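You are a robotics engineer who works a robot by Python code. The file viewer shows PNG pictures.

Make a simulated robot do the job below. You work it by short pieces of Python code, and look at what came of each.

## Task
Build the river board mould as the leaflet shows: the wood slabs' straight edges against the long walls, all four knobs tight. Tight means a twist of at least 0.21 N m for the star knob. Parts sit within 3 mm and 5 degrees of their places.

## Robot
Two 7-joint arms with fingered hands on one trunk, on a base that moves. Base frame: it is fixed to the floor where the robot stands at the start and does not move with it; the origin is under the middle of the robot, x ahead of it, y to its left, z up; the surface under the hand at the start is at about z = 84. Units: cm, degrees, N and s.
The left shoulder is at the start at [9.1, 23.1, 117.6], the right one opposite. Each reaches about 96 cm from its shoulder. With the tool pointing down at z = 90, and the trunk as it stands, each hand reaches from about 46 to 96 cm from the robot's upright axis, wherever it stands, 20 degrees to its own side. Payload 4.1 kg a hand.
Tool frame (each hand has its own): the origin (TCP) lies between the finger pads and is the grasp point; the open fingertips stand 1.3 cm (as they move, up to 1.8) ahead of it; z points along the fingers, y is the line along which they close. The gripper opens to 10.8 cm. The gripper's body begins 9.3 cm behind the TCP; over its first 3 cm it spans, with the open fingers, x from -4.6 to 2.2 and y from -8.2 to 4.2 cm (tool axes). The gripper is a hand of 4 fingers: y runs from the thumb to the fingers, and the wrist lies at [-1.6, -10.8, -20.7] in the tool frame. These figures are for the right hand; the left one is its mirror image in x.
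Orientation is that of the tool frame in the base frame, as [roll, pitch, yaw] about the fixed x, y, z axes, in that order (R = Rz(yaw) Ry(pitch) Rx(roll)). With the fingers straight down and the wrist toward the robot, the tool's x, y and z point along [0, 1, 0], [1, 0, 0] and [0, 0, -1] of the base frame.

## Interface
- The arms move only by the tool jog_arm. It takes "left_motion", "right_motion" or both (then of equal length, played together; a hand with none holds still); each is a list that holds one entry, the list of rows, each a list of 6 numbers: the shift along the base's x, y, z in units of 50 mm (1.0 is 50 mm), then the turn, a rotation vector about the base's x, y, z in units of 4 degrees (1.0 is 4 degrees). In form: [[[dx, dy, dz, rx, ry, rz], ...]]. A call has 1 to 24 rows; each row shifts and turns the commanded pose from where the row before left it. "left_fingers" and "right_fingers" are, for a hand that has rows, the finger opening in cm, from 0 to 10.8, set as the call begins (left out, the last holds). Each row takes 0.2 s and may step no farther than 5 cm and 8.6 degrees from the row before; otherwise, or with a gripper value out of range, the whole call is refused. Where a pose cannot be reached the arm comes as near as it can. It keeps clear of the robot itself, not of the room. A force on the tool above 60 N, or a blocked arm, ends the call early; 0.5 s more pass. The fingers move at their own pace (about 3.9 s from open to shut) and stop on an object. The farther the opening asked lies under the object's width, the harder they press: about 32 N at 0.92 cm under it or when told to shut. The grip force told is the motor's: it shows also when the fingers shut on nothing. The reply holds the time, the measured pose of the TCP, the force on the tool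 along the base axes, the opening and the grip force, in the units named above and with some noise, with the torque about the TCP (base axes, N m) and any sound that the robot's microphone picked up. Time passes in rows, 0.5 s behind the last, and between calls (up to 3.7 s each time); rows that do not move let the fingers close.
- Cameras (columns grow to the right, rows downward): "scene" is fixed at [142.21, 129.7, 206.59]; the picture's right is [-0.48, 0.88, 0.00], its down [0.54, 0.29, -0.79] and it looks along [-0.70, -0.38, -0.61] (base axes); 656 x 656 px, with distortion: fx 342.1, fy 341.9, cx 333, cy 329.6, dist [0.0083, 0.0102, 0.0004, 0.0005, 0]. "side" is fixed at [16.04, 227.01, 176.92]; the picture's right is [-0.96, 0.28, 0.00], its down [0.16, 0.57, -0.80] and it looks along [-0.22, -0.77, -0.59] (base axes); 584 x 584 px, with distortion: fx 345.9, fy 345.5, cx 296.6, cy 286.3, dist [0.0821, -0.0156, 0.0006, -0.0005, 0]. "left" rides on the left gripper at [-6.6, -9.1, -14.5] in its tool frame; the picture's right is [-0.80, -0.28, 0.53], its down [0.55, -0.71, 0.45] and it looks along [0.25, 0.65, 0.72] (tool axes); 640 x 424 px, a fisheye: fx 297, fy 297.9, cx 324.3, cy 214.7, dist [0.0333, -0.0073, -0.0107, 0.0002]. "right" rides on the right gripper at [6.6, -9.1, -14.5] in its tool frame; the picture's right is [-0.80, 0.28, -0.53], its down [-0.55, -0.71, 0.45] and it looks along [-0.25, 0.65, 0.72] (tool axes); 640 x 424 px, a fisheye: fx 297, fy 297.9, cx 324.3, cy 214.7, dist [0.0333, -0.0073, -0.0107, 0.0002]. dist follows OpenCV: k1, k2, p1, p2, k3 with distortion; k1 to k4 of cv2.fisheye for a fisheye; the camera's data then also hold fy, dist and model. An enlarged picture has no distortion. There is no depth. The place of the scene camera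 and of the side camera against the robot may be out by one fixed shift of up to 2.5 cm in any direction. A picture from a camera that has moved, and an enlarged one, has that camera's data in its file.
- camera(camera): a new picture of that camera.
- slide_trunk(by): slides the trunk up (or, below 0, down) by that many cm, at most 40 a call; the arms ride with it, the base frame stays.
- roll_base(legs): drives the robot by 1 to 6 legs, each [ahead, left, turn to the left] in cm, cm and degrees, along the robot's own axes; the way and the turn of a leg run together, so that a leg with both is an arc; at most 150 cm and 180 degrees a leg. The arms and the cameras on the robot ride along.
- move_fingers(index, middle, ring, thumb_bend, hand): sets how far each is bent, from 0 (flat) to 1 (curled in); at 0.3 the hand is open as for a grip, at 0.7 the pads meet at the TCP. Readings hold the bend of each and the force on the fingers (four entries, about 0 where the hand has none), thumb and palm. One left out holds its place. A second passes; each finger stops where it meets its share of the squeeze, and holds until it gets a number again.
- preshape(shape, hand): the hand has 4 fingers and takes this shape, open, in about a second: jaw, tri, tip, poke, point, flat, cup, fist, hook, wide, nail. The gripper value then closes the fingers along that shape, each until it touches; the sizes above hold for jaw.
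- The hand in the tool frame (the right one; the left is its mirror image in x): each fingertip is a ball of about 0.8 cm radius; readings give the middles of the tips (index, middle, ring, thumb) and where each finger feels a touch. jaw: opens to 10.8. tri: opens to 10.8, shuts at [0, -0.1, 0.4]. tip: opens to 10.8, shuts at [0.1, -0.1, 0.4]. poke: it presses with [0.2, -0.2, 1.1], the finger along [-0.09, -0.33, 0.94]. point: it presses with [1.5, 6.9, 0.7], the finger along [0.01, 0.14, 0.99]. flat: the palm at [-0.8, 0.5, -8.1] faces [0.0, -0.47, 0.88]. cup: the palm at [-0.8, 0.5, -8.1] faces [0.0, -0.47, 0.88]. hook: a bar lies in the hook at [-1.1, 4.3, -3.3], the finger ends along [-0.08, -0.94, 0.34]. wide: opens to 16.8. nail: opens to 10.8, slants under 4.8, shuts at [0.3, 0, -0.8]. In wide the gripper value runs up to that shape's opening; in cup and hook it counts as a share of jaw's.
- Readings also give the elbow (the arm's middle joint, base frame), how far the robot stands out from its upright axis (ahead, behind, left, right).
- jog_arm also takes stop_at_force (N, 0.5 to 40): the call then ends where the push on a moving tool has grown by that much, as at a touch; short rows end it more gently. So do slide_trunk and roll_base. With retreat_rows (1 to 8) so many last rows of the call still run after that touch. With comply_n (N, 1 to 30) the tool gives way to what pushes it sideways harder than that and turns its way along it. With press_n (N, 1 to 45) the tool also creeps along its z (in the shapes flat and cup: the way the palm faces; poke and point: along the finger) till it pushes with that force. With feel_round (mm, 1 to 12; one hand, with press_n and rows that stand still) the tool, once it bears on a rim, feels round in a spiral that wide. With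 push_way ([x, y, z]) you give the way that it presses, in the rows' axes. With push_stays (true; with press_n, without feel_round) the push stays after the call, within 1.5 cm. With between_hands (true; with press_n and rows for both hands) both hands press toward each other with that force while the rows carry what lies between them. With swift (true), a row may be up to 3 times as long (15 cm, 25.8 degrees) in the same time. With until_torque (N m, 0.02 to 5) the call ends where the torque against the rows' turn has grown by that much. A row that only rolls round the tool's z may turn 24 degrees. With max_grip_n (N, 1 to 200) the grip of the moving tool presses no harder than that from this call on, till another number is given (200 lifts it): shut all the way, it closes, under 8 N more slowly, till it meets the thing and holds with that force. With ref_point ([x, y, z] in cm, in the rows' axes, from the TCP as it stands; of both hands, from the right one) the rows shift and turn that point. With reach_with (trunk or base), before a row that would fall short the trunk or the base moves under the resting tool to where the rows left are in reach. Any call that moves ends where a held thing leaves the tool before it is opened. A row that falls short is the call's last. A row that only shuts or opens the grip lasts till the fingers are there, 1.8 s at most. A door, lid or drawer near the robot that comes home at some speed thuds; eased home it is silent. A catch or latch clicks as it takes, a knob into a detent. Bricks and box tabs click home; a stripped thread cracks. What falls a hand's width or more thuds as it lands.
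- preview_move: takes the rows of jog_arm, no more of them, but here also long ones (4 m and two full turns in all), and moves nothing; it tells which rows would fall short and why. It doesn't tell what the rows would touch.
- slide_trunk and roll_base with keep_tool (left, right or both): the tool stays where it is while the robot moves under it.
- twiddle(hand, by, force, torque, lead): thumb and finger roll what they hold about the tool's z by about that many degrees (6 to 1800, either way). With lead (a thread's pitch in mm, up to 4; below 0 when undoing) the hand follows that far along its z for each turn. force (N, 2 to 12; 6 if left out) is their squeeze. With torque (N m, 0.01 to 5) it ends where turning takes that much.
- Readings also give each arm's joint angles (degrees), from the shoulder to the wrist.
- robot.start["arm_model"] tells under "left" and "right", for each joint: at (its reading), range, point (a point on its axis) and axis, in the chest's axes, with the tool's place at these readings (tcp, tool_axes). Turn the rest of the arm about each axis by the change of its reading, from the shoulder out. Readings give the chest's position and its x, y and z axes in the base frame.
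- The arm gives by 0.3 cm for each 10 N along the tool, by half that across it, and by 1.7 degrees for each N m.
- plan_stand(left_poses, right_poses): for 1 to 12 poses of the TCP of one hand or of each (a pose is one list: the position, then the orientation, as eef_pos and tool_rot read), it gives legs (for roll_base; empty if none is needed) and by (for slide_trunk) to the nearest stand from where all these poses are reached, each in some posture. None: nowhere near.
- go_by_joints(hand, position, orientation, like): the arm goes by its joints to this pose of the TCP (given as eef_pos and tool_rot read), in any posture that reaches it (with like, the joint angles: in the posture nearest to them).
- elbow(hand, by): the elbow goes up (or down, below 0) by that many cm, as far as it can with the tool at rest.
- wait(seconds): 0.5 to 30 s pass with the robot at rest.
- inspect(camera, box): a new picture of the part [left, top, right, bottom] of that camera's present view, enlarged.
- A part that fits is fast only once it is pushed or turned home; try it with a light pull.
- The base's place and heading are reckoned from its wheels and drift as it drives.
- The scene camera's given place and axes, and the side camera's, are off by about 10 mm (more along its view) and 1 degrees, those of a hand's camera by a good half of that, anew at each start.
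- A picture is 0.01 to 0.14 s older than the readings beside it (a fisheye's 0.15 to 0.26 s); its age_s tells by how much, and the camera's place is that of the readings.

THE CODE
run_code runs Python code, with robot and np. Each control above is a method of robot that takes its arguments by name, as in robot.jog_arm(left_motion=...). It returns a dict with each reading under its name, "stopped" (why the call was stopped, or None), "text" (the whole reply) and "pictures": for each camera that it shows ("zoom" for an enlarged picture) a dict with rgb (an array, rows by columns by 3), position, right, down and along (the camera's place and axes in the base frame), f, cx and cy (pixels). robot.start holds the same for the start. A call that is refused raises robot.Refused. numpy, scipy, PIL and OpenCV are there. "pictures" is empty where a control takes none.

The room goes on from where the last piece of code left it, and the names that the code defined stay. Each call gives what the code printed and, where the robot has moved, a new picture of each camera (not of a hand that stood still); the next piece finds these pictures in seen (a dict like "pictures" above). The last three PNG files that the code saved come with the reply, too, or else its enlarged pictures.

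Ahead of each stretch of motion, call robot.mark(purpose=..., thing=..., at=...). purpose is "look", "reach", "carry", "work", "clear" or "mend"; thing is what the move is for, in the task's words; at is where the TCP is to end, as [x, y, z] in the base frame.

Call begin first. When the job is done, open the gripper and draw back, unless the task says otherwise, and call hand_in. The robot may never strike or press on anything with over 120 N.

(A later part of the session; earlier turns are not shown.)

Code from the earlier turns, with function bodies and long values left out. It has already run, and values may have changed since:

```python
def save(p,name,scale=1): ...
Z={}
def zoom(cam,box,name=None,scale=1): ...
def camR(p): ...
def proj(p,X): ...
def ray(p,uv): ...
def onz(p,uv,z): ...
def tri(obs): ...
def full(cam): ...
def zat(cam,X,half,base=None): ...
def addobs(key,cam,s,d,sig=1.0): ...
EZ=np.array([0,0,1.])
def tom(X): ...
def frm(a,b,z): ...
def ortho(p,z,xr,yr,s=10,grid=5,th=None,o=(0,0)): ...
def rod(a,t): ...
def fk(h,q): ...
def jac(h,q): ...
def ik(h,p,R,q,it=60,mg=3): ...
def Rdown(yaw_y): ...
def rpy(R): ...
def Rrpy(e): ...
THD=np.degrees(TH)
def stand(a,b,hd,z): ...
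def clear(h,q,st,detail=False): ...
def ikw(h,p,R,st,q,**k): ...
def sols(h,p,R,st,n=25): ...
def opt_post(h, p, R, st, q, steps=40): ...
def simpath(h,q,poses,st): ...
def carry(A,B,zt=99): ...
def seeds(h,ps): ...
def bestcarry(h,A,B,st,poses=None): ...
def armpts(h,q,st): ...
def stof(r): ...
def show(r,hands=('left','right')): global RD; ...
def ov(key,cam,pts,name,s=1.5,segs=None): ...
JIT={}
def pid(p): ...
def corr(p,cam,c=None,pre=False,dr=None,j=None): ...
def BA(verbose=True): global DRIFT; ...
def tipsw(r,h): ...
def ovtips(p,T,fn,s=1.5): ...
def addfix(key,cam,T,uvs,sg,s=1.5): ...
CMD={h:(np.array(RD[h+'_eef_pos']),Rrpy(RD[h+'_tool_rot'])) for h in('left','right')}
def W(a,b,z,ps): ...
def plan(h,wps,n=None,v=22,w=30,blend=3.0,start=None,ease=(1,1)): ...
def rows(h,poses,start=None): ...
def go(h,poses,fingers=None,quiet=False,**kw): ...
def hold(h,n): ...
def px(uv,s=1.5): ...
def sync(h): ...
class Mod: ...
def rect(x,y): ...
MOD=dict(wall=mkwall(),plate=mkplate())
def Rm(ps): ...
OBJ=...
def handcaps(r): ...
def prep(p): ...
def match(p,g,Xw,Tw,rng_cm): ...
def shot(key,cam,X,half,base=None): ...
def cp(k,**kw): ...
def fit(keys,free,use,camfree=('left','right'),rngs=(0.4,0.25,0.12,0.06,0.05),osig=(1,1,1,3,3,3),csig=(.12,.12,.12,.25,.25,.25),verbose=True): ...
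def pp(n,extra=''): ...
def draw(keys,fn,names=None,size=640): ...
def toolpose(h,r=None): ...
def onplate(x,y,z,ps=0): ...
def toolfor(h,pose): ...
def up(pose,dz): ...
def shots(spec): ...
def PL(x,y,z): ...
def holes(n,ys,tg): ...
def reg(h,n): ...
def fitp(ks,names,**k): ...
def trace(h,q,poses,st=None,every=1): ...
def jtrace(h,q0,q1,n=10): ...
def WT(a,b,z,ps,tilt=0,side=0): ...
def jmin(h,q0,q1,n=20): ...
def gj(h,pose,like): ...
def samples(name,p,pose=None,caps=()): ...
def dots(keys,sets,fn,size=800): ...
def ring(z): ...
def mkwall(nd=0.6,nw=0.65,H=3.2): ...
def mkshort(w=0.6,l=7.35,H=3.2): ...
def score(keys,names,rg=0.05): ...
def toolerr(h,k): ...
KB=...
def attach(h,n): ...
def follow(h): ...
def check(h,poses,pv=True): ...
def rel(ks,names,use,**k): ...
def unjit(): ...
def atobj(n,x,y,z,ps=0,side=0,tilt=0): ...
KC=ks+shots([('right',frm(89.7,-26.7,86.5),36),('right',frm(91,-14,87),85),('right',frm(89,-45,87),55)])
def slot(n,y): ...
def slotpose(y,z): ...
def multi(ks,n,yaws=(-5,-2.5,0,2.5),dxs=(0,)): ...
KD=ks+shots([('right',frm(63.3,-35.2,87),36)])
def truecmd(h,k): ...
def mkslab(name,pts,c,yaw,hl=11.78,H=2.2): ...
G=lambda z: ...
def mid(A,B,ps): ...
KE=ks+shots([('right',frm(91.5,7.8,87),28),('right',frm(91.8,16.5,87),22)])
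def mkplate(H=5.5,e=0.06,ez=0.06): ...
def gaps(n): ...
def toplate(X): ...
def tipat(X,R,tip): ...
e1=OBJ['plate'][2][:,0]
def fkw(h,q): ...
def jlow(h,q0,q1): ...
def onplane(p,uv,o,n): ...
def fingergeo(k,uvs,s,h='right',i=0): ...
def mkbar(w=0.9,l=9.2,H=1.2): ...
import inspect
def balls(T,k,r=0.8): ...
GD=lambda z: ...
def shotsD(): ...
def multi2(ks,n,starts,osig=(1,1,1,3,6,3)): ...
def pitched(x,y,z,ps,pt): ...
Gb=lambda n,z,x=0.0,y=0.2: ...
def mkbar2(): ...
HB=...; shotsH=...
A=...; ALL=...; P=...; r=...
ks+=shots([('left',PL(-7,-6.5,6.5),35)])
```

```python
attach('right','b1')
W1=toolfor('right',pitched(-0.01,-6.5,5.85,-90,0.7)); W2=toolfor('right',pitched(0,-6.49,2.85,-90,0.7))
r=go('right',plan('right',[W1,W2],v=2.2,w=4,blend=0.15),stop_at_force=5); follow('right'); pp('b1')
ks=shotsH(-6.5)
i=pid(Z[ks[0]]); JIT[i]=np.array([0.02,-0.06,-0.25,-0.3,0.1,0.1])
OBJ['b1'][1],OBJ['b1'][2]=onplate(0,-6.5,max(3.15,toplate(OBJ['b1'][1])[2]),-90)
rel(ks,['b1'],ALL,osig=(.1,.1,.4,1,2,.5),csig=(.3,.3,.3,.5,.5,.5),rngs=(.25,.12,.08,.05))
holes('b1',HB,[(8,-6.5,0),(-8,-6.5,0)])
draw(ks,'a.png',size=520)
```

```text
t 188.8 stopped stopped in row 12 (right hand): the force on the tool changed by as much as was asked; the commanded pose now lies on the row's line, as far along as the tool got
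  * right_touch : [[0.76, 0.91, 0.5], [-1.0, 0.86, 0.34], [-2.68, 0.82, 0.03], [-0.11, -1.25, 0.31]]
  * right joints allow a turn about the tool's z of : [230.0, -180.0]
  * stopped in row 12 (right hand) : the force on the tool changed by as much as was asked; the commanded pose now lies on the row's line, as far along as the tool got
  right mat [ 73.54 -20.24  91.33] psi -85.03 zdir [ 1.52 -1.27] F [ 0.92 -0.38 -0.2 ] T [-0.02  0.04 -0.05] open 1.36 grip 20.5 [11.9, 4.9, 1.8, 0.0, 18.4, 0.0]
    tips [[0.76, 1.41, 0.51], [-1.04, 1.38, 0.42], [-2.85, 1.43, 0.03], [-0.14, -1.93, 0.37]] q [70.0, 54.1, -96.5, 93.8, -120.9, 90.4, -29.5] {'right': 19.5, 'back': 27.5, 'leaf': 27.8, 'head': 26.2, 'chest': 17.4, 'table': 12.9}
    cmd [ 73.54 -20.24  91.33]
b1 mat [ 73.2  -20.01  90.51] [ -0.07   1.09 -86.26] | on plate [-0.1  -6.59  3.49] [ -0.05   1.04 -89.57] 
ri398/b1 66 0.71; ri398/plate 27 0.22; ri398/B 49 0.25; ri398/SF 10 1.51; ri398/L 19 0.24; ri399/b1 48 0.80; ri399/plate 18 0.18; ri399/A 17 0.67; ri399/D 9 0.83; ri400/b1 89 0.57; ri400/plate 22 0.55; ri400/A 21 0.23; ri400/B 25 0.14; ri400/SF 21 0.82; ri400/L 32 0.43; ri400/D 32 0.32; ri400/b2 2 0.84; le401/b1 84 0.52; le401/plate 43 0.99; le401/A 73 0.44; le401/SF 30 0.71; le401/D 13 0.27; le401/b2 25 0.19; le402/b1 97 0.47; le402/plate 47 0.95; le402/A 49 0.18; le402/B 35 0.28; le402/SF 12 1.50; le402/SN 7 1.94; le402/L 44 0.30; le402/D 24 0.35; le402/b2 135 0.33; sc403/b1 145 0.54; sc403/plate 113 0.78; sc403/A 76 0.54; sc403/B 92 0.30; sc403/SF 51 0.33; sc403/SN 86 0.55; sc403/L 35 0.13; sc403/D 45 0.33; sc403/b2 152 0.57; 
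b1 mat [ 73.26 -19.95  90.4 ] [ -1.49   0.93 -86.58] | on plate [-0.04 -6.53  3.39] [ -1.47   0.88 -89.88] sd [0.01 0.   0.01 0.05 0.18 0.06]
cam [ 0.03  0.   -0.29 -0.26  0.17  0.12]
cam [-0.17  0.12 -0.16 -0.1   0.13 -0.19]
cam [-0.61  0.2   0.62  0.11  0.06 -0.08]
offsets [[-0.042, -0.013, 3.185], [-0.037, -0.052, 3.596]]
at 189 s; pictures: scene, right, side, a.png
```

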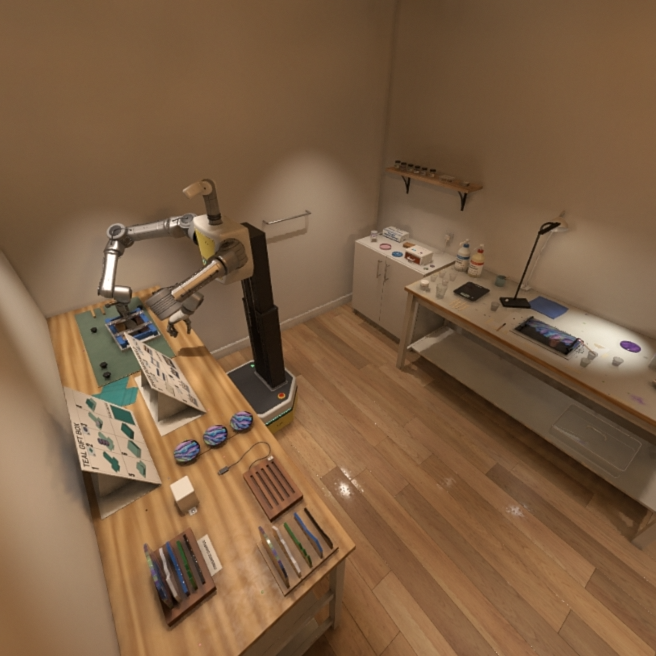

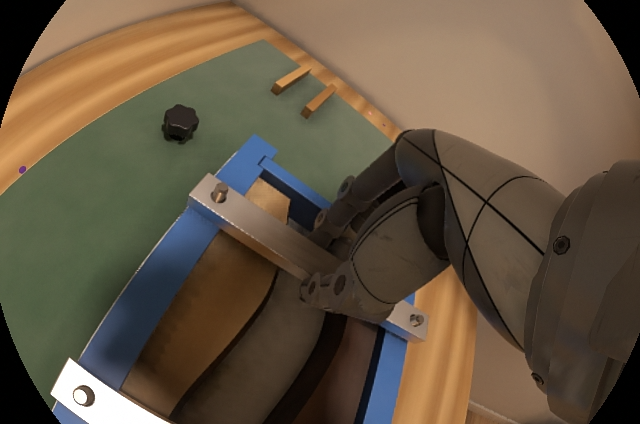

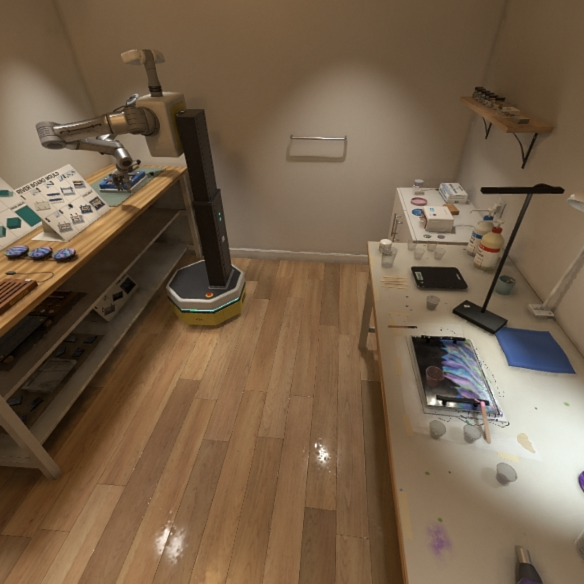

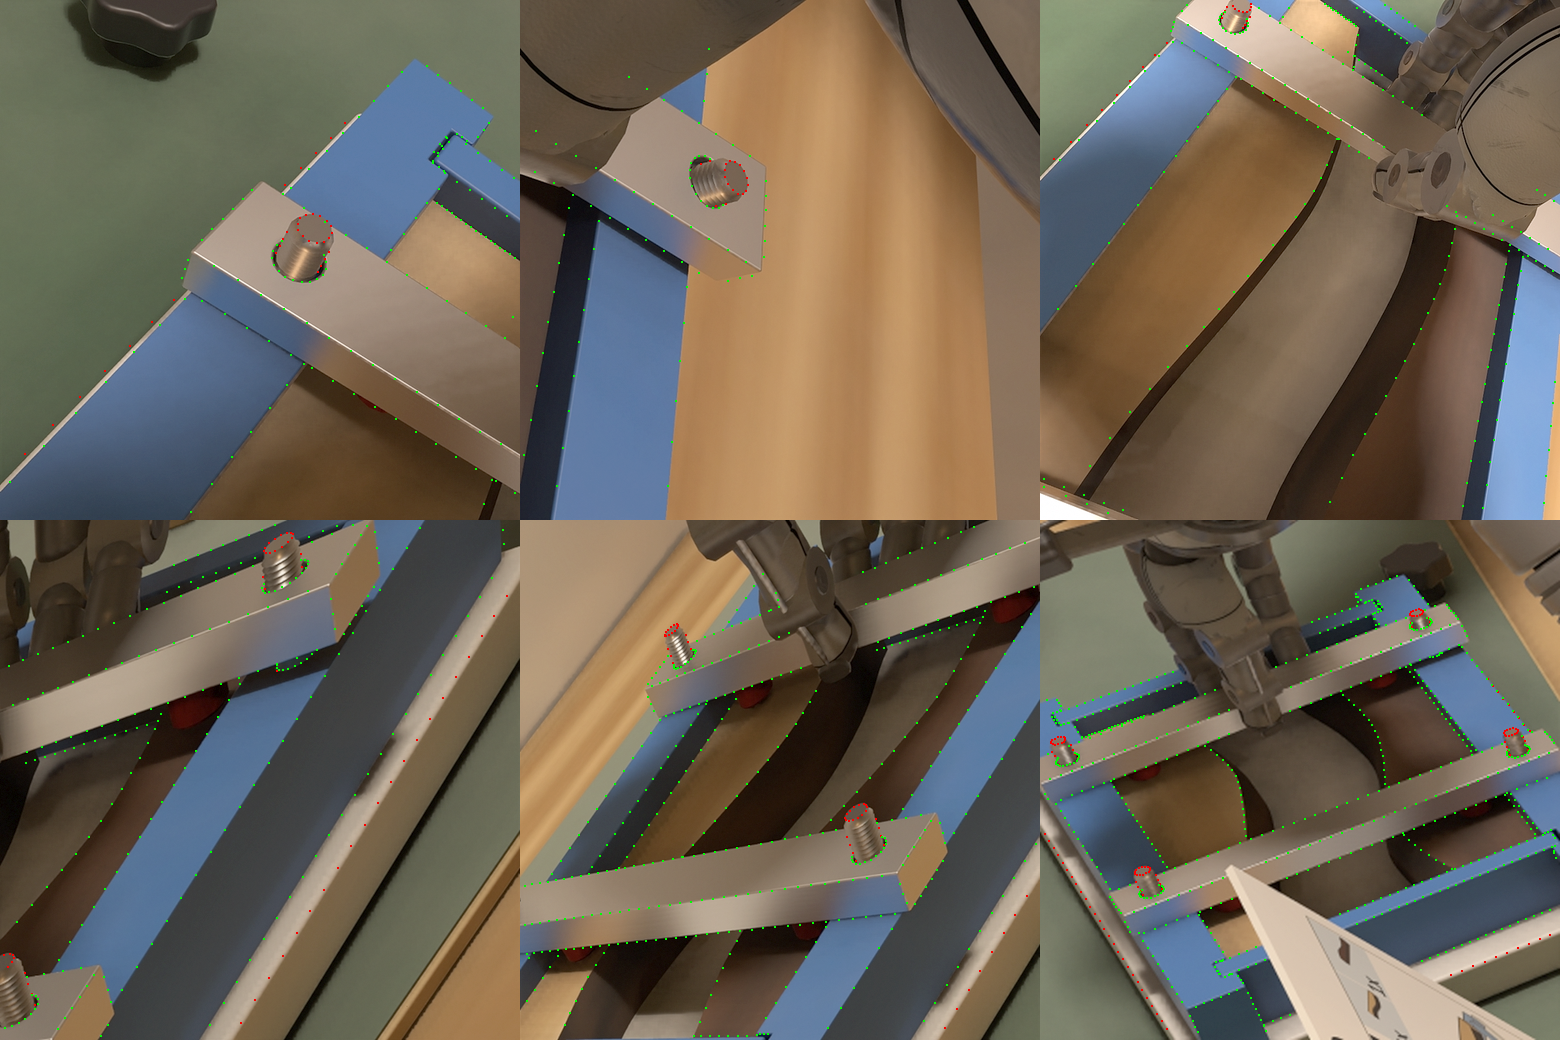

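```python
attach('right','b1')
t,R=OBJ['b1'][1:]
W1=toolfor('right',(t+e1*0.07+OBJ['plate'][2][:,1]*0.06+EZ*0.0,rod(EZ,np.radians(-0.25))@R))
W2=toolfor('right',pitched(0.02,-6.48,2.9,-90.1,0.7))
P=[W1,W1]+plan('right',[W2],n=4,start=W1)
r=go('right',P,stop_at_force=6); follow('right'); pp('b1')
ks=shotsH(-6.5)
i=pid(Z[ks[0]]); JIT[i]=np.array([0.02,-0.0,-0.28,-0.27,0.15,0.1])
OBJ['b1'][1],OBJ['b1'][2]=onplate(0,-6.5,3.2,-90)
rel(ks,['b1'],ALL,osig=(.1,.1,.4,1,2,.5),csig=(.3,.3,.3,.5,.5,.5),rngs=(.25,.12,.08,.05))
holes('b1',HB,[(8,-6.5,0),(-8,-6.5,0)])
draw(ks,'a.png',size=520)
```

```text
t 190.8 stopped stopped in row 6 (right hand): the force on the tool changed by as much as was asked; the commanded pose now lies on the row's line, as far along as the tool got
  * right_touch : [[0.91, 0.91, 0.47], [-0.97, 0.9, 0.46], [-2.72, 0.76, -0.05], [-0.09, -1.36, 0.25]]
  * right joints allow a turn about the tool's z of : [230.0, -180.0]
  * stopped in row 6 (right hand) : the force on the tool changed by as much as was asked; the commanded pose now lies on the row's line, as far along as the tool got
  right mat [ 73.64 -20.04  91.14] psi -85.58 zdir [ 2.82 -1.38] F [ 1.16 -0.71  1.9 ] T [ 0.01  0.07 -0.01] open 1.43 grip 19.8 [11.9, 5.4, 2.1, 0.1, 18.9, 0.0]
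    tips [[0.9, 1.38, 0.52], [-1.04, 1.38, 0.42], [-2.85, 1.43, 0.03], [-0.14, -1.93, 0.37]] q [69.7, 53.9, -96.4, 93.9, -121.7, 90.1, -28.0] {'right': 19.6, 'back': 27.6, 'leaf': 27.7, 'head': 26.3, 'chest': 17.4, 'table': 12.6}
    cmd [ 73.64 -20.04  91.14]
b1 mat [ 73.38 -19.76  90.2 ] [ -0.18   0.76 -87.07] | on plate [ 0.1  -6.34  3.19] [ -0.17   0.71 -90.37] 
ri404/b1 64 0.61; ri404/plate 24 0.23; ri404/B 48 0.59; ri404/SF 11 1.58; ri404/L 17 0.29; ri405/b1 45 0.88; ri405/plate 22 0.26; ri405/A 17 0.79; ri405/D 7 0.83; ri406/b1 95 0.52; ri406/plate 14 0.33; ri406/A 20 0.23; ri406/B 25 0.41; ri406/SF 17 0.88; ri406/L 28 0.38; ri406/D 30 0.32; ri406/b2 7 2.83; le407/b1 86 0.65; le407/plate 46 0.80; le407/A 62 0.41; le407/SF 18 0.26; le407/D 13 0.33; le407/b2 24 0.25; le408/b1 100 0.59; le408/plate 46 0.71; le408/A 49 0.27; le408/B 35 0.26; le408/L 43 0.24; le408/D 23 0.34; le408/b2 137 0.35; sc409/b1 143 0.48; sc409/plate 116 0.74; sc409/A 74 0.54; sc409/B 92 0.27; sc409/SF 49 0.41; sc409/SN 87 0.59; sc409/L 35 0.12; sc409/D 59 0.65; sc409/b2 152 0.57; 
b1 mat [ 73.33 -19.87  90.16] [ -0.1    0.71 -86.66] | on plate [ 0.03 -6.45  3.15] [ -0.08   0.66 -89.97] sd [0.01 0.01 0.01 0.05 0.18 0.06]
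cam [ 0.01 -0.05 -0.28 -0.29  0.18  0.16]
cam [-0.13  0.17 -0.18 -0.19  0.2  -0.13]
cam [-0.68  0.18  0.57  0.11  0.08 -0.08]
offsets [[0.034, 0.055, 3.135], [0.034, 0.045, 3.158]]
at 191 s; pictures: scene, side, a.png
```

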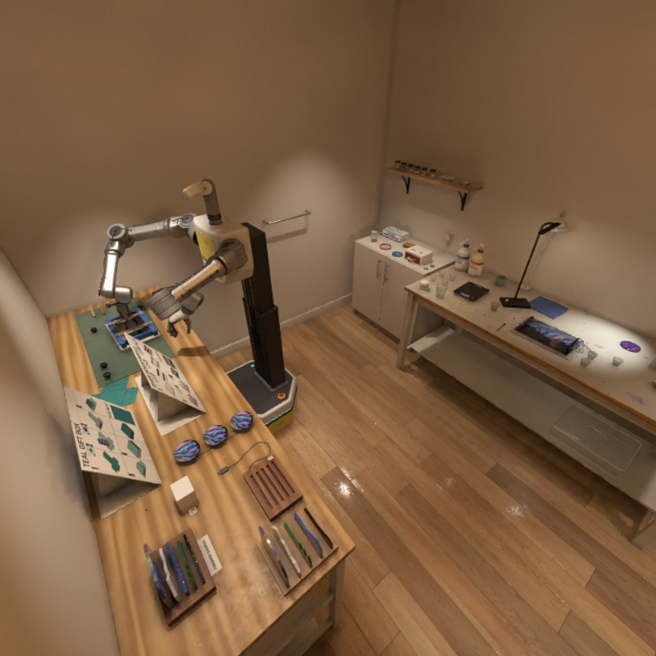

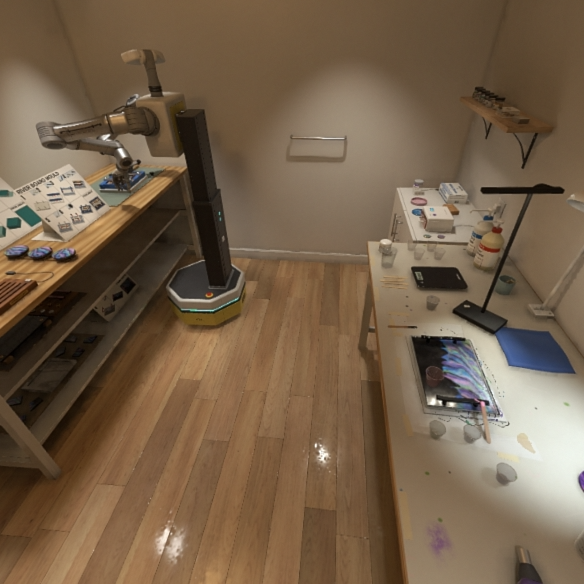

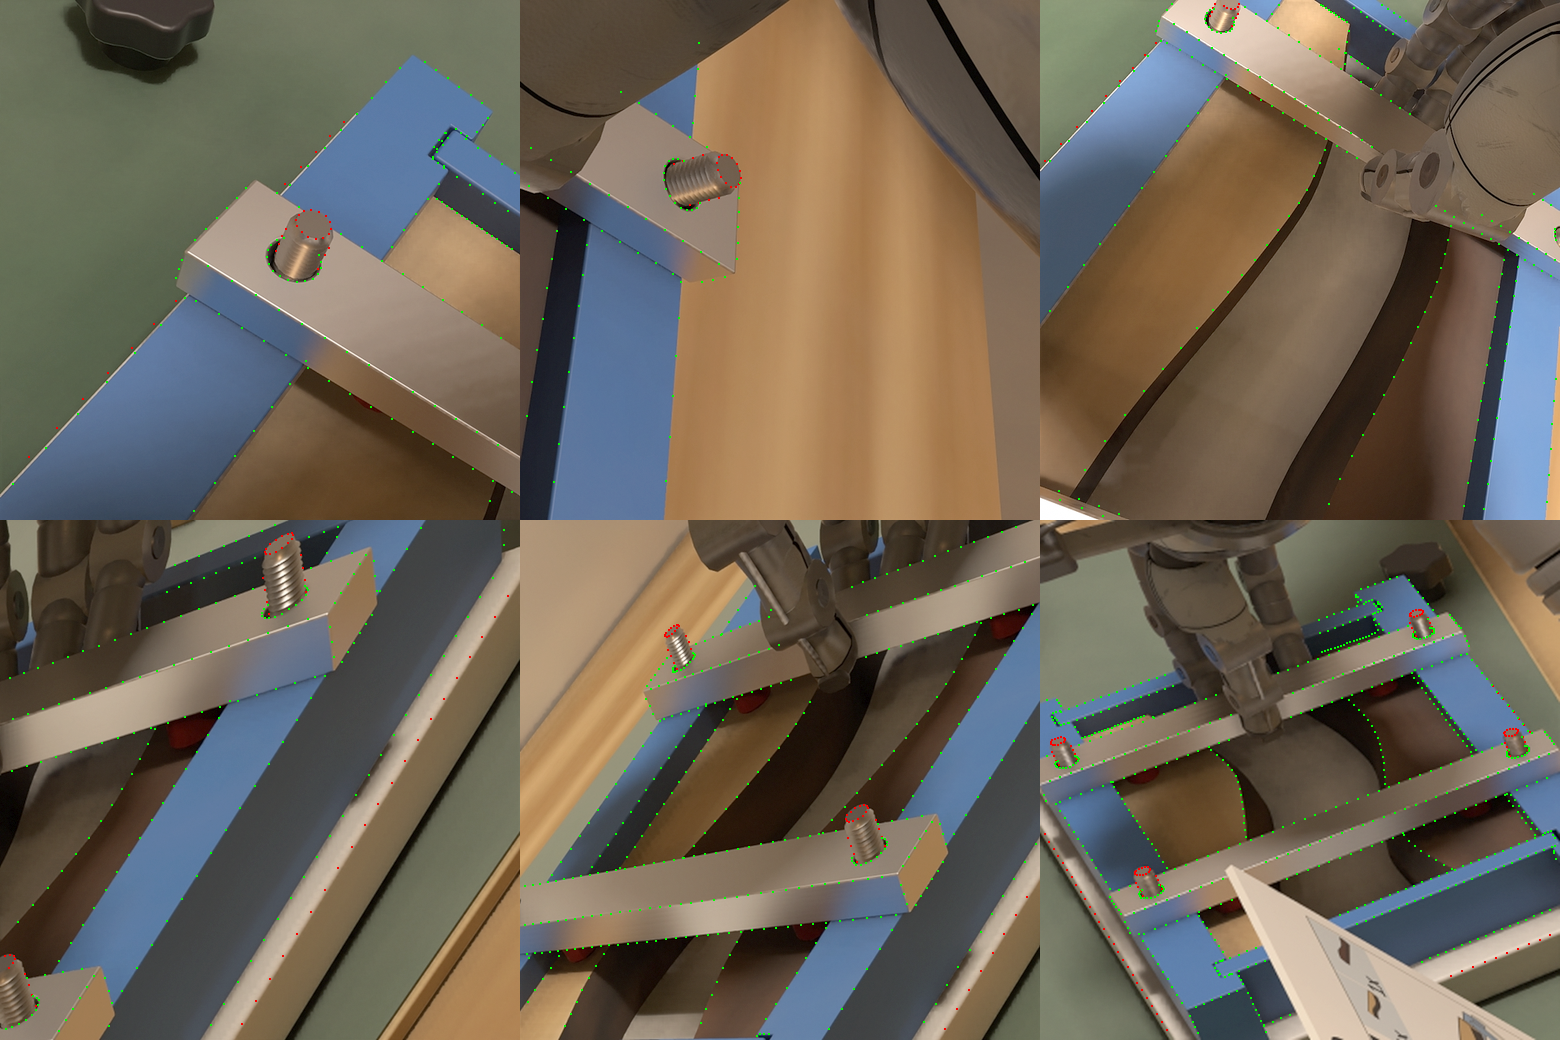

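```python
KP={'K1':(91.8,16.5),'K2':(91.5,7.9),'K3':(89.7,-26.7),'K4':(63.35,-35.2)}
kk=shots([('right',frm(*KP['K3'],86),26),('scene',frm(*KP['K3'],86),6),('scene',frm(*KP['K4'],86),6),('left',frm(*KP['K1'],86),16),('left',frm(*KP['K2'],86),16)])
draw(kk+['ri325'],'a.png',[],size=520)
draw(list(KB[5:7])+[KC[5],KD[-1]]+list(KE[-2:]),'b.png',[],size=520)
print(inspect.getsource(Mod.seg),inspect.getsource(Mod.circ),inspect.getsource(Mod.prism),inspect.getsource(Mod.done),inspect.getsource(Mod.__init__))
print(list(KB[5:7])+[KC[5],KD[-1]]+list(KE[-2:]))
```

```text
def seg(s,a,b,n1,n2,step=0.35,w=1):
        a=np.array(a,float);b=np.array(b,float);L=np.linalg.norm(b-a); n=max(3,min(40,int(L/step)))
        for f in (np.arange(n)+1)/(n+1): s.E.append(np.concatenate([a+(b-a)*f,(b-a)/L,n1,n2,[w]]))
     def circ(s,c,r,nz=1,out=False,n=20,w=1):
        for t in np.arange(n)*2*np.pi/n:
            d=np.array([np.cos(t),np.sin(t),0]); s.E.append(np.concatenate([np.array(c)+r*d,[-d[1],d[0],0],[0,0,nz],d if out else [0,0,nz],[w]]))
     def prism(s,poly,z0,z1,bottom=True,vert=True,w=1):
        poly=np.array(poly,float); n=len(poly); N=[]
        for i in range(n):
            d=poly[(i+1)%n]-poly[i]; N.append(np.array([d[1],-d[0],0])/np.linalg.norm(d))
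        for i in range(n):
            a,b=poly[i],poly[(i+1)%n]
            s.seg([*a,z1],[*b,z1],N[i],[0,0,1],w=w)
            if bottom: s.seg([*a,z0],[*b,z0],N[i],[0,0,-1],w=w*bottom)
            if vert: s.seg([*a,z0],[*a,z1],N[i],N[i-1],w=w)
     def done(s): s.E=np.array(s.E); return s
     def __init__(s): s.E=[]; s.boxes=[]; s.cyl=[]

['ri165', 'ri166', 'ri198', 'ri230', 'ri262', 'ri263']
at 191 s; pictures: a.png, b.png
```

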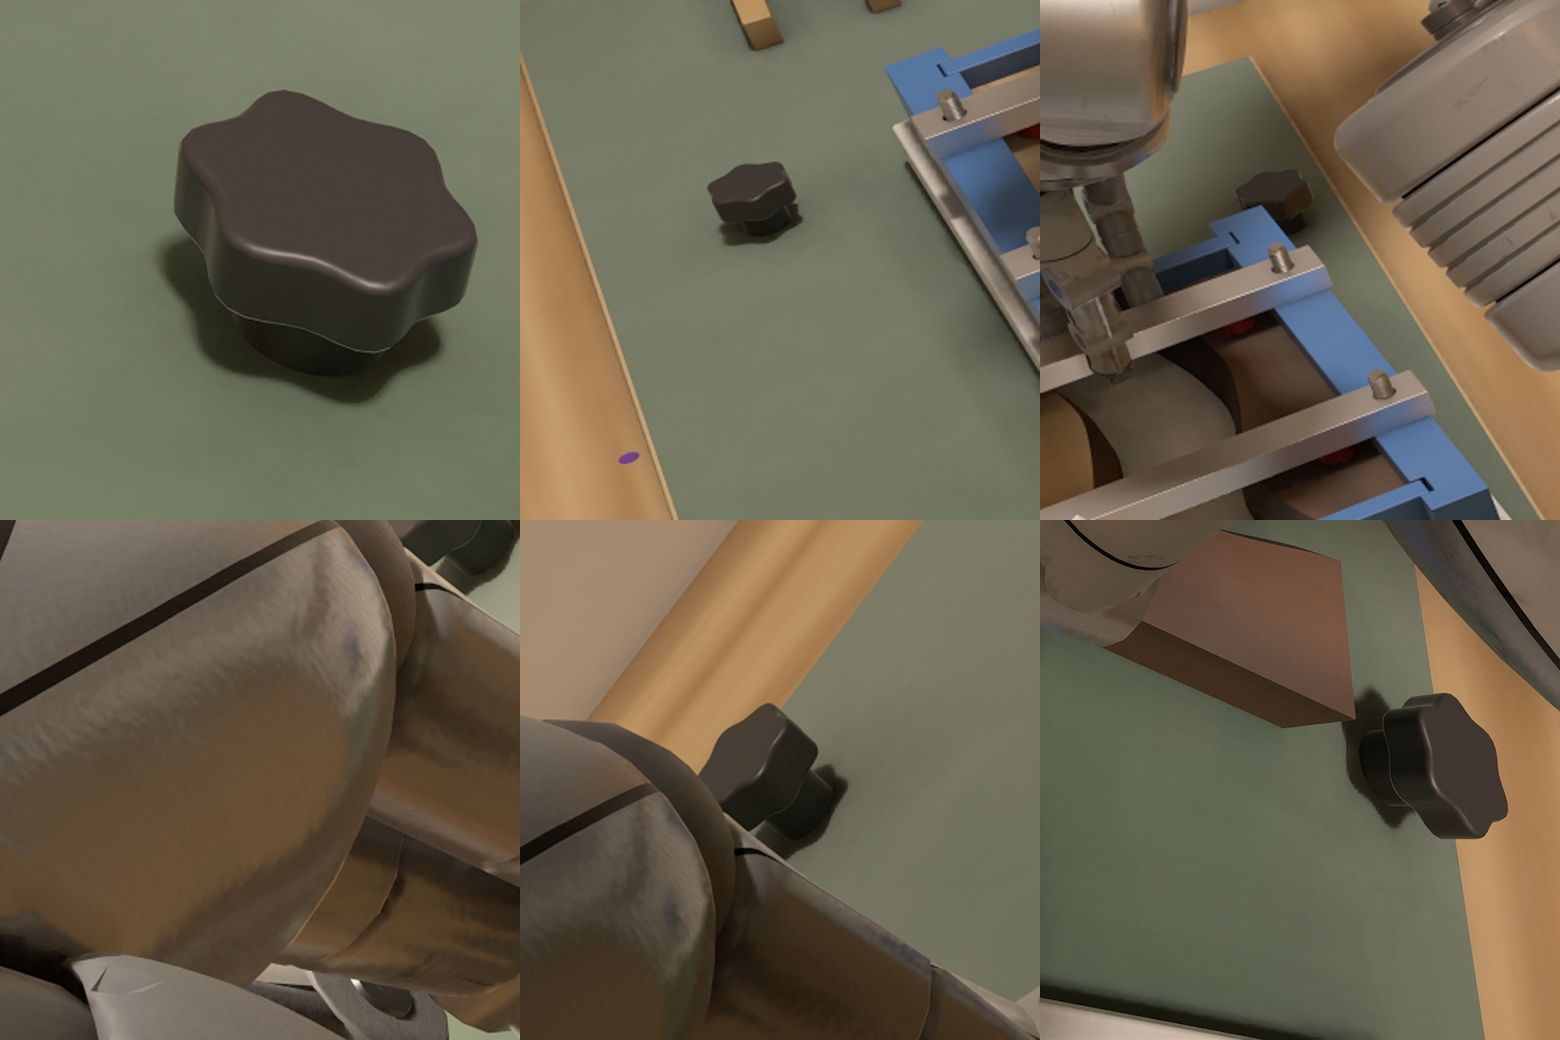

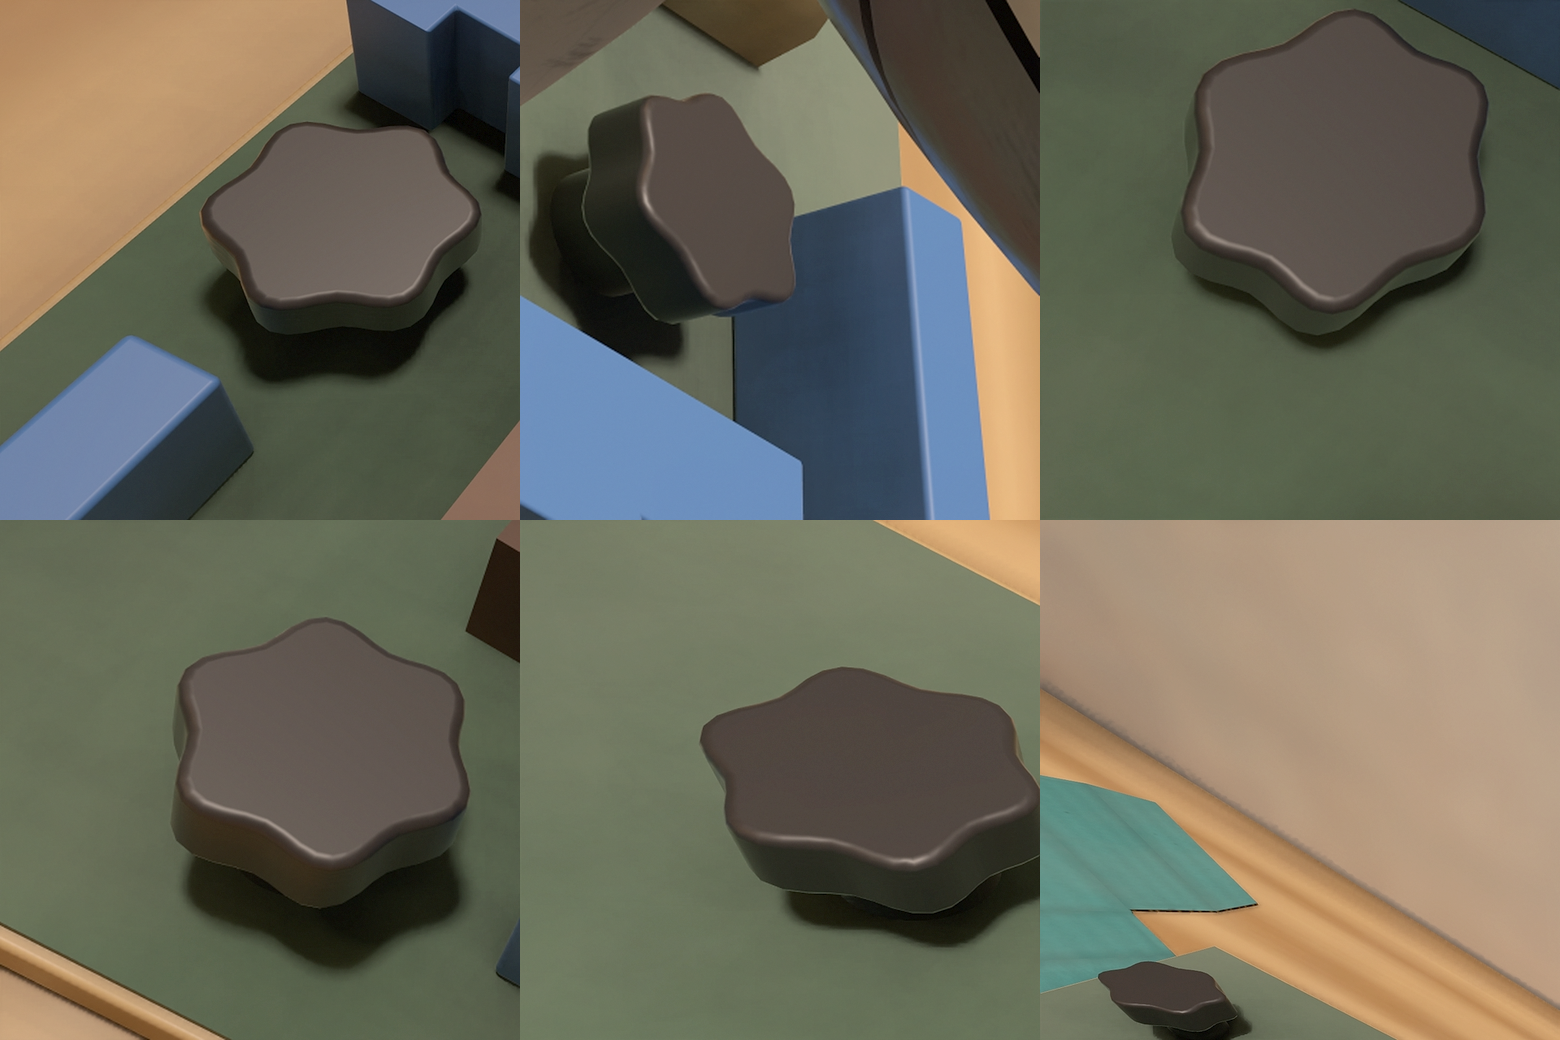

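```python
def mkknob(r0=1.62,am=0.15,H=2.4,h=1.2,rh=1.0,ch=0.05):
    m=Mod(); N=60
    for t in np.arange(N)*2*np.pi/N:
        r=r0+am*np.cos(6*t); dr=-6*am*np.sin(6*t); d=np.array([np.cos(t),np.sin(t),0]); tt=np.array([-d[1],d[0],0]); T=dr*d+r*tt; T/=np.linalg.norm(T); n=np.array([T[1],-T[0],0])
        m.E.append(np.r_[r*d-n*ch*0.7+EZ*(H-ch*0.7),T,n,0,0,1,-1]); m.E.append(np.r_[r*d+EZ*h,T,n,0,0,-1,-0.7])
    for t in np.arange(30)*2*np.pi/30:
        d=np.array([np.cos(t),np.sin(t),0]); m.E.append(np.r_[rh*d,-d[1],d[0],0,d,0,0,-1,-0.7])
    m.cyl=[(0,0,rh,0.1,h)]
    q=r0-am-.05; m.boxes=[((-q*np.cos(a),-q*np.sin(a),h),(q*np.cos(a),q*np.sin(a),H)) for a in np.radians([12,30,45,60,78])]
    return m.done()
MOD['knob']=mkknob()
def scanyaw(ks,n,ys=range(0,60,6),**k):
    t0,R0=OBJ[n][1].copy(),OBJ[n][2].copy(); res=[]
    for y in ys:
        OBJ[n][1],OBJ[n][2]=t0.copy(),R0@rod(EZ,np.radians(y)); fit(ks,[n],[],camfree=(),verbose=False,**k); res.append((score(ks,[n]),OBJ[n][1].copy(),OBJ[n][2].copy()))
    b=min(res,key=lambda x:x[0]); OBJ[n][1],OBJ[n][2]=b[1],b[2]; pp(n,str([x[0] for x in res]))
OBJ['K3']=['knob',frm(*KP['K3'],84.72),Rm(0)]
kk3=[kk[0],kk[1]]
scanyaw(kk3,'K3',osig=(.5,.5,.05,.01,.01,10),rngs=(.3,.15,.08,.05))
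best=[]
for H in (2.2,2.3,2.4,2.5):
  for h in (1.0,1.1,1.2,1.3):
    for r0 in (1.6,1.65,1.7):
        MOD['knob']=mkknob(r0,0.15,H,h); t0,R0=OBJ['K3'][1].copy(),OBJ['K3'][2].copy()
        fit(kk3,['K3'],[],camfree=(),verbose=False,osig=(.5,.5,.2,.01,.01,10),rngs=(.12,.05)); best.append((score(kk3,['K3']),H,h,r0,tom(OBJ['K3'][1]))); OBJ['K3'][1:]=[t0,R0]
best.sort(key=lambda x:x[0]); print(best[:8])
_,H,h,r0,_=best[0]; MOD['knob']=mkknob(r0,0.15,H,h); fit(kk3,['K3'],[],camfree=(),osig=(.5,.5,.2,.01,.01,10),rngs=(.12,.05))
draw(kk3,'a.png',['K3'],size=780)
```

```text
K3 mat [ 89.61 -26.65  84.68] [-0.   -0.   30.82] | on plate [ 15.9  -14.17  -2.32] [-0.05  0.01 27.52] [1.414, 1.304, 1.226, 1.222, 1.218, 1.231, 1.228, 1.312, 1.297, 1.32]
[(1.143, 2.2, 1.3, 1.7, array([ 89.59, -26.59,  84.84])), (1.151, 2.3, 1.3, 1.65, array([ 89.61, -26.63,  84.76])), (1.174, 2.5, 1.0, 1.6, array([ 89.64, -26.71,  84.54])), (1.181, 2.3, 1.2, 1.6, array([ 89.63, -26.71,  84.74])), (1.182, 2.2, 1.3, 1.6, array([ 89.72, -26.83,  84.69])), (1.184, 2.5, 1.2, 1.6, array([ 89.64, -26.72,  84.53])), (1.185, 2.4, 1.0, 1.65, array([ 89.62, -26.65,  84.65])), (1.187, 2.3, 1.0, 1.6, array([ 89.63, -26.71,  84.74]))]
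ri410/K3 19 0.68; sc411/K3 53 0.52; 
K3 mat [ 89.59 -26.59  84.84] [-0.    0.   33.33] | on plate [ 15.88 -14.1   -2.16] [-0.05  0.01 30.02] sd [0.01 0.03 0.03 0.01 0.01 0.57]
at 191 s; pictures: a.png
```

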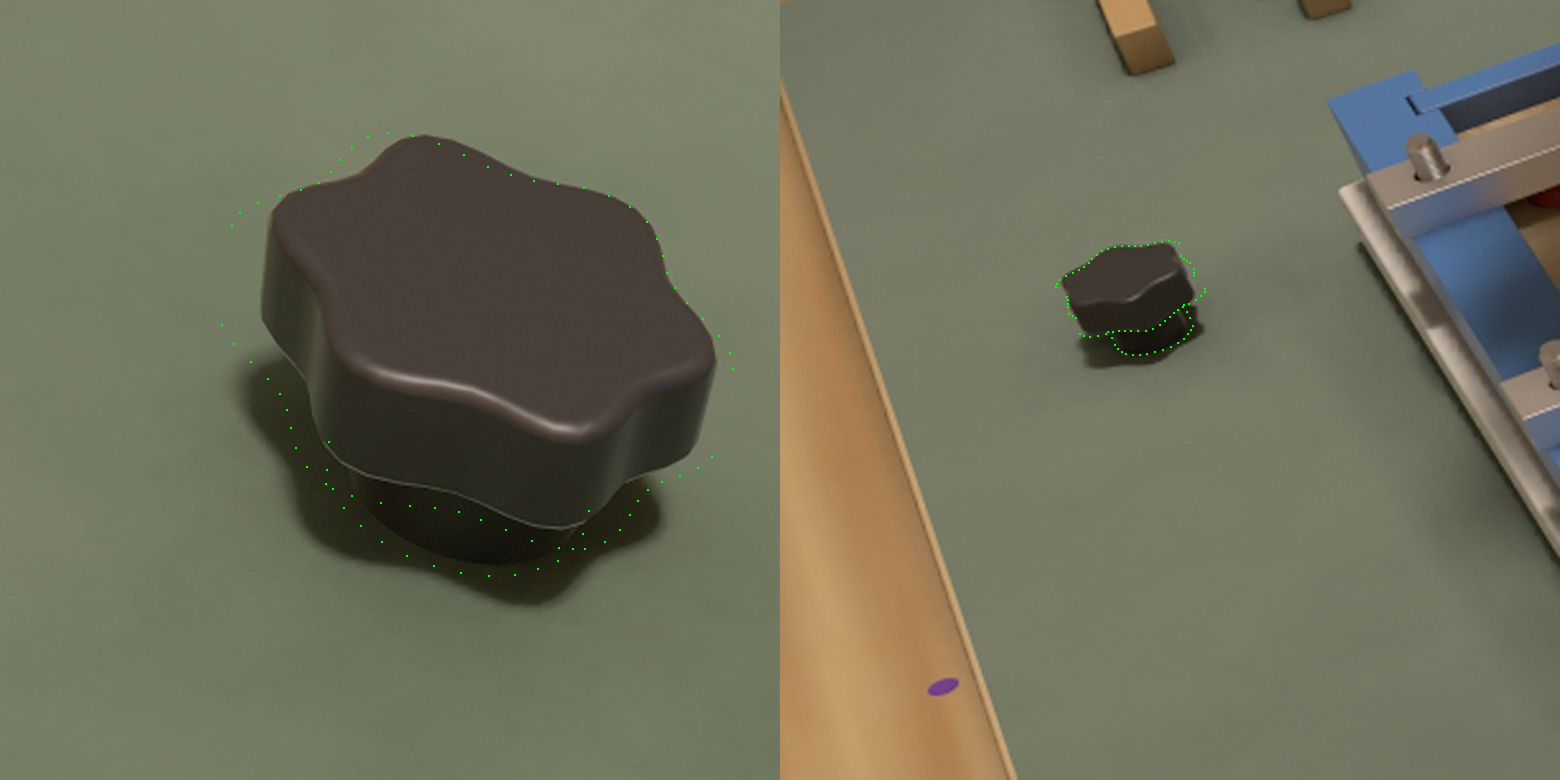

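```python
from scipy.optimize import least_squares
p=cp(kk[0]); s=780/p['rgb'].shape[1]; p2=cp(kk[1]); s2=780/p2['rgb'].shape[1]
top=px([(278,201),(300,186),(330,181),(355,174),(380,156),(402,139),(425,134),(455,141),(490,157),(535,178),(580,188),(615,195),(645,212),(660,243),(672,282),(700,318),(714,345)],s)
bot=px([(263,320),(280,346),(305,378),(325,445),(345,466),(380,481),(430,488),(475,499),(520,520),(560,528),(590,520),(622,487),(660,469),(690,452)],s)
hub=px([(372,512),(400,540),(440,557),(480,564),(520,562),(555,549),(572,535)],s)
top2=px([(1062,281),(1072,272),(1085,266),(1100,252),(1115,247),(1140,246),(1165,243),(1174,247)],s2)
bot2=px([(1082,331),(1092,335),(1115,330),(1145,330),(1165,319),(1190,303)],s2)
tt=np.linspace(0,2*np.pi,721)
def dist(pp_,C,pts):
    uv=proj(pp_,C); a=uv[:-1]; d=uv[1:]-a; out=[]
    for q in pts:
        f=np.clip(((q-a)*d).sum(1)/(d*d).sum(1),0,1); v=q-(a+f[:,None]*d); i=np.argmin((v*v).sum(1)); out.append(np.cross(d[i],v[i])/np.linalg.norm(d[i]))
    return np.array(out)
def res(x):
    a,b,yw,r0,am,zt,zb,rh,z0=x; c=frm(a,b,0); r=r0+am*np.cos(6*(tt-np.radians(yw+THD))); D=np.c_[np.cos(tt),np.sin(tt),0*tt]
    Ct=c+(r-.035)[:,None]*D+EZ*(zt-.035); Cb=c+r[:,None]*D+EZ*zb; Ch=c+rh*D+EZ*z0
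    return np.r_[dist(p,Ct,top),dist(p,Cb,bot),dist(p,Ch,hub),2*dist(p2,Ct,top2),2*dist(p2,Cb,bot2),(z0-84.72)*10]
o=least_squares(res,[89.6,-26.7,31,1.5,.12,87,85.9,.9,84.72],diff_step=1e-5); print(o.x,np.abs(o.fun).mean())
a,b,yw,r0,am,zt,zb,rh,z0=o.x
MOD['knob']=mkknob(r0,am,zt-z0,zb-z0,rh); OBJ['K3']=['knob',frm(a,b,z0),Rm(yw)]
draw(kk3,'a.png',['K3'],size=780)
```

```text
[ 90.22 -28.13   3.36   0.28 -24.    85.04  82.6   -1.42  81.03] 13.927363762746745
at 191 s; pictures: a.png
```

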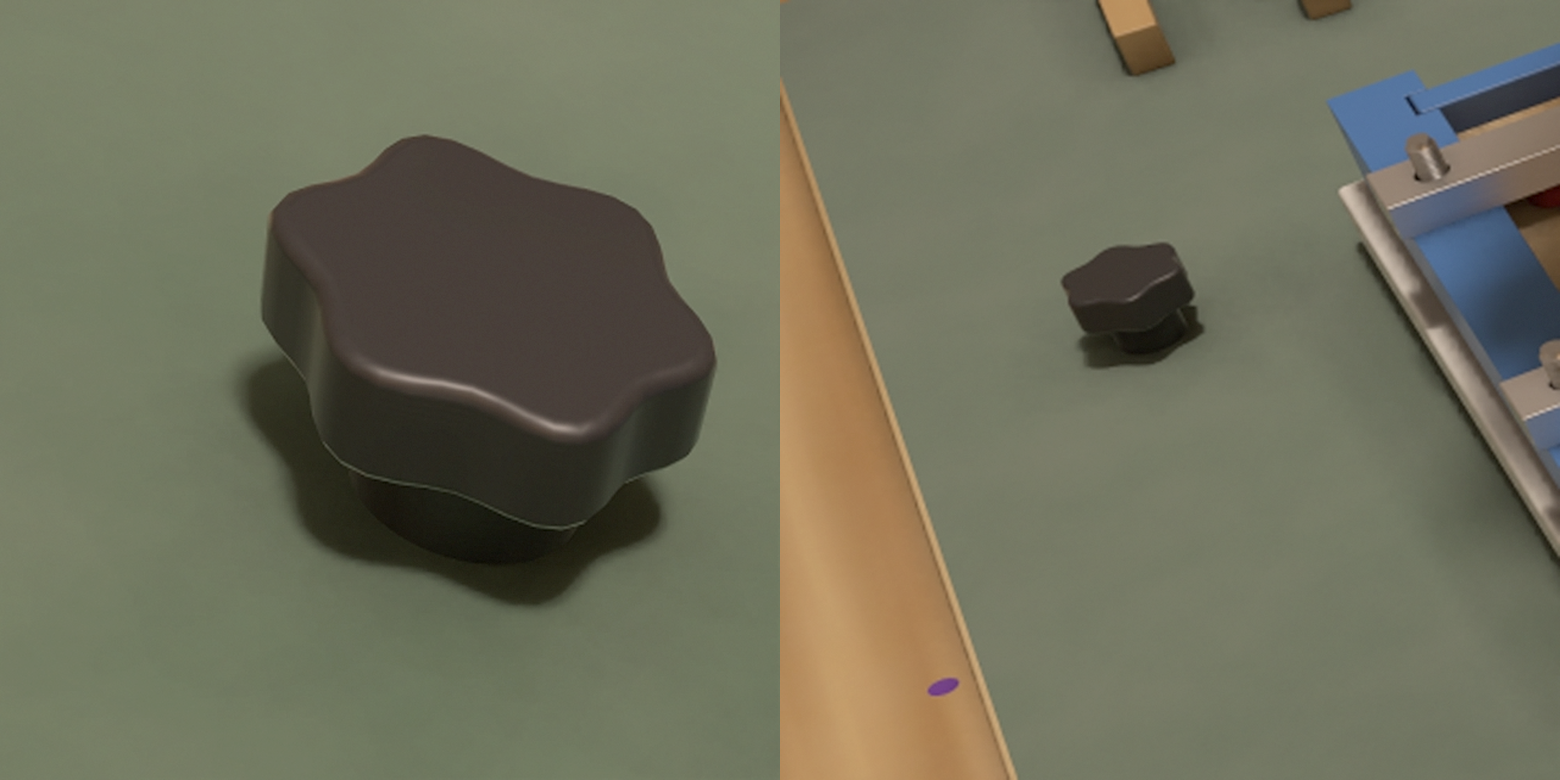

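```python
x0=np.array([89.6,-26.7,29,1.5,.12,87,85.9,.9,84.72]); sc=np.array([.1,.1,3,.05,.02,.1,.1,.05,.1])
o=least_squares(lambda u:res(x0+u*sc),np.zeros(9),bounds=(-5,5)); x=x0+o.x*sc; print(x,np.abs(o.fun).mean())
a,b,yw,r0,am,zt,zb,rh,z0=x
MOD['knob']=mkknob(r0,am,zt-z0,zb-z0,rh); OBJ['K3']=['knob',frm(a,b,z0),Rm(yw)]
draw(kk3,'a.png',['K3'],size=780)
```

```text
[ 89.1  -26.2   44.     1.75   0.22  86.5   85.4    0.7   85.22] 332.3463856833296
at 191 s; pictures: a.png
```

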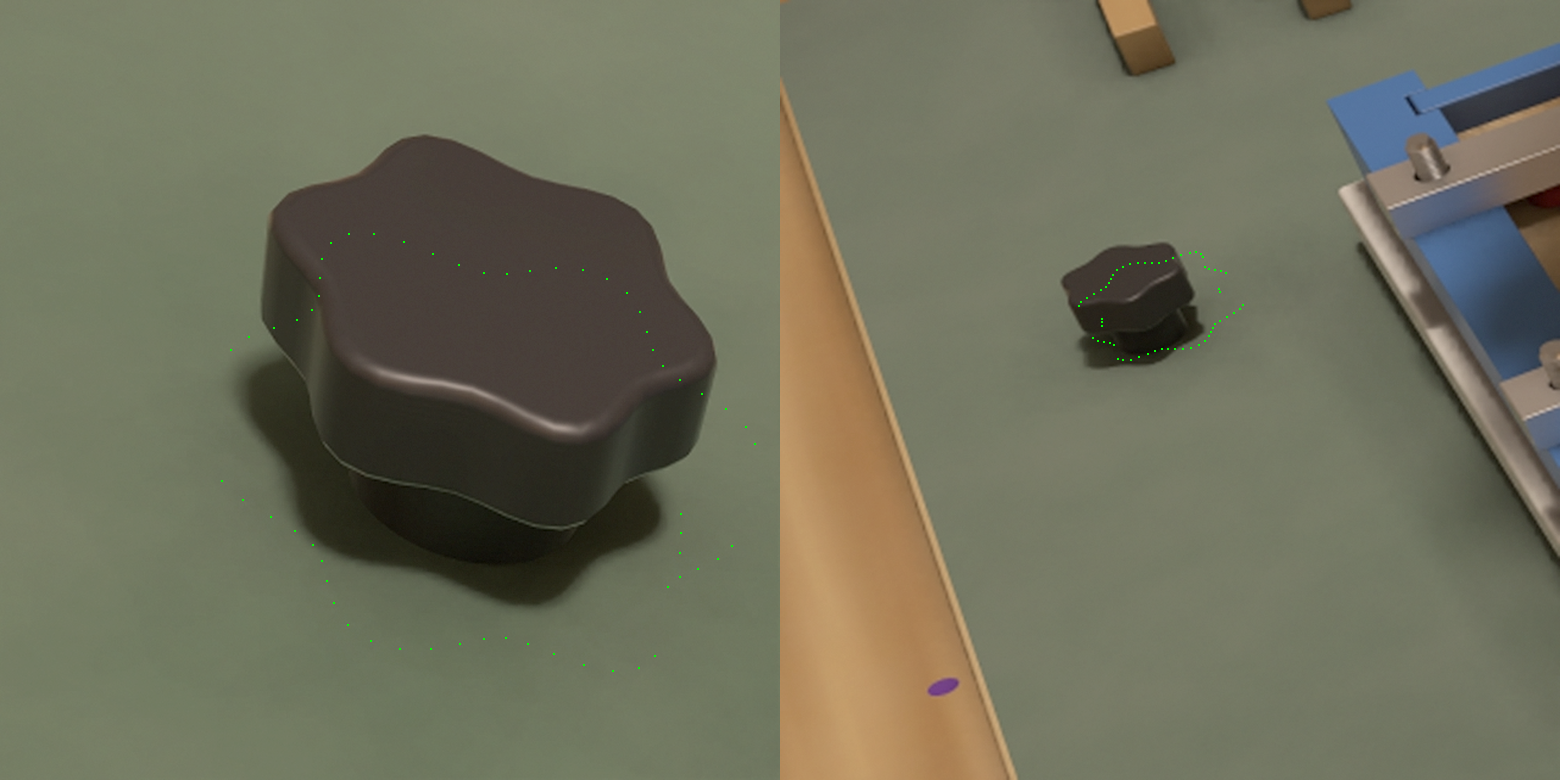

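```python
top2[:,0]-=780/s2; bot2[:,0]-=780/s2
o=least_squares(lambda u:res(x0+u*sc),np.zeros(9),bounds=(-5,5)); x=x0+o.x*sc; print(x,np.abs(o.fun).mean())
a,b,yw,r0,am,zt,zb,rh,z0=x
MOD['knob']=mkknob(r0,am,zt-z0,zb-z0,rh); OBJ['K3']=['knob',frm(a,b,z0),Rm(yw)]
draw(kk3,'a.png',['K3'],size=780)
```

```text
[ 89.67 -26.82  29.03   1.52   0.13  87.03  85.93   0.89  84.6 ] 1.2421638017855532
at 191 s; pictures: a.png
```

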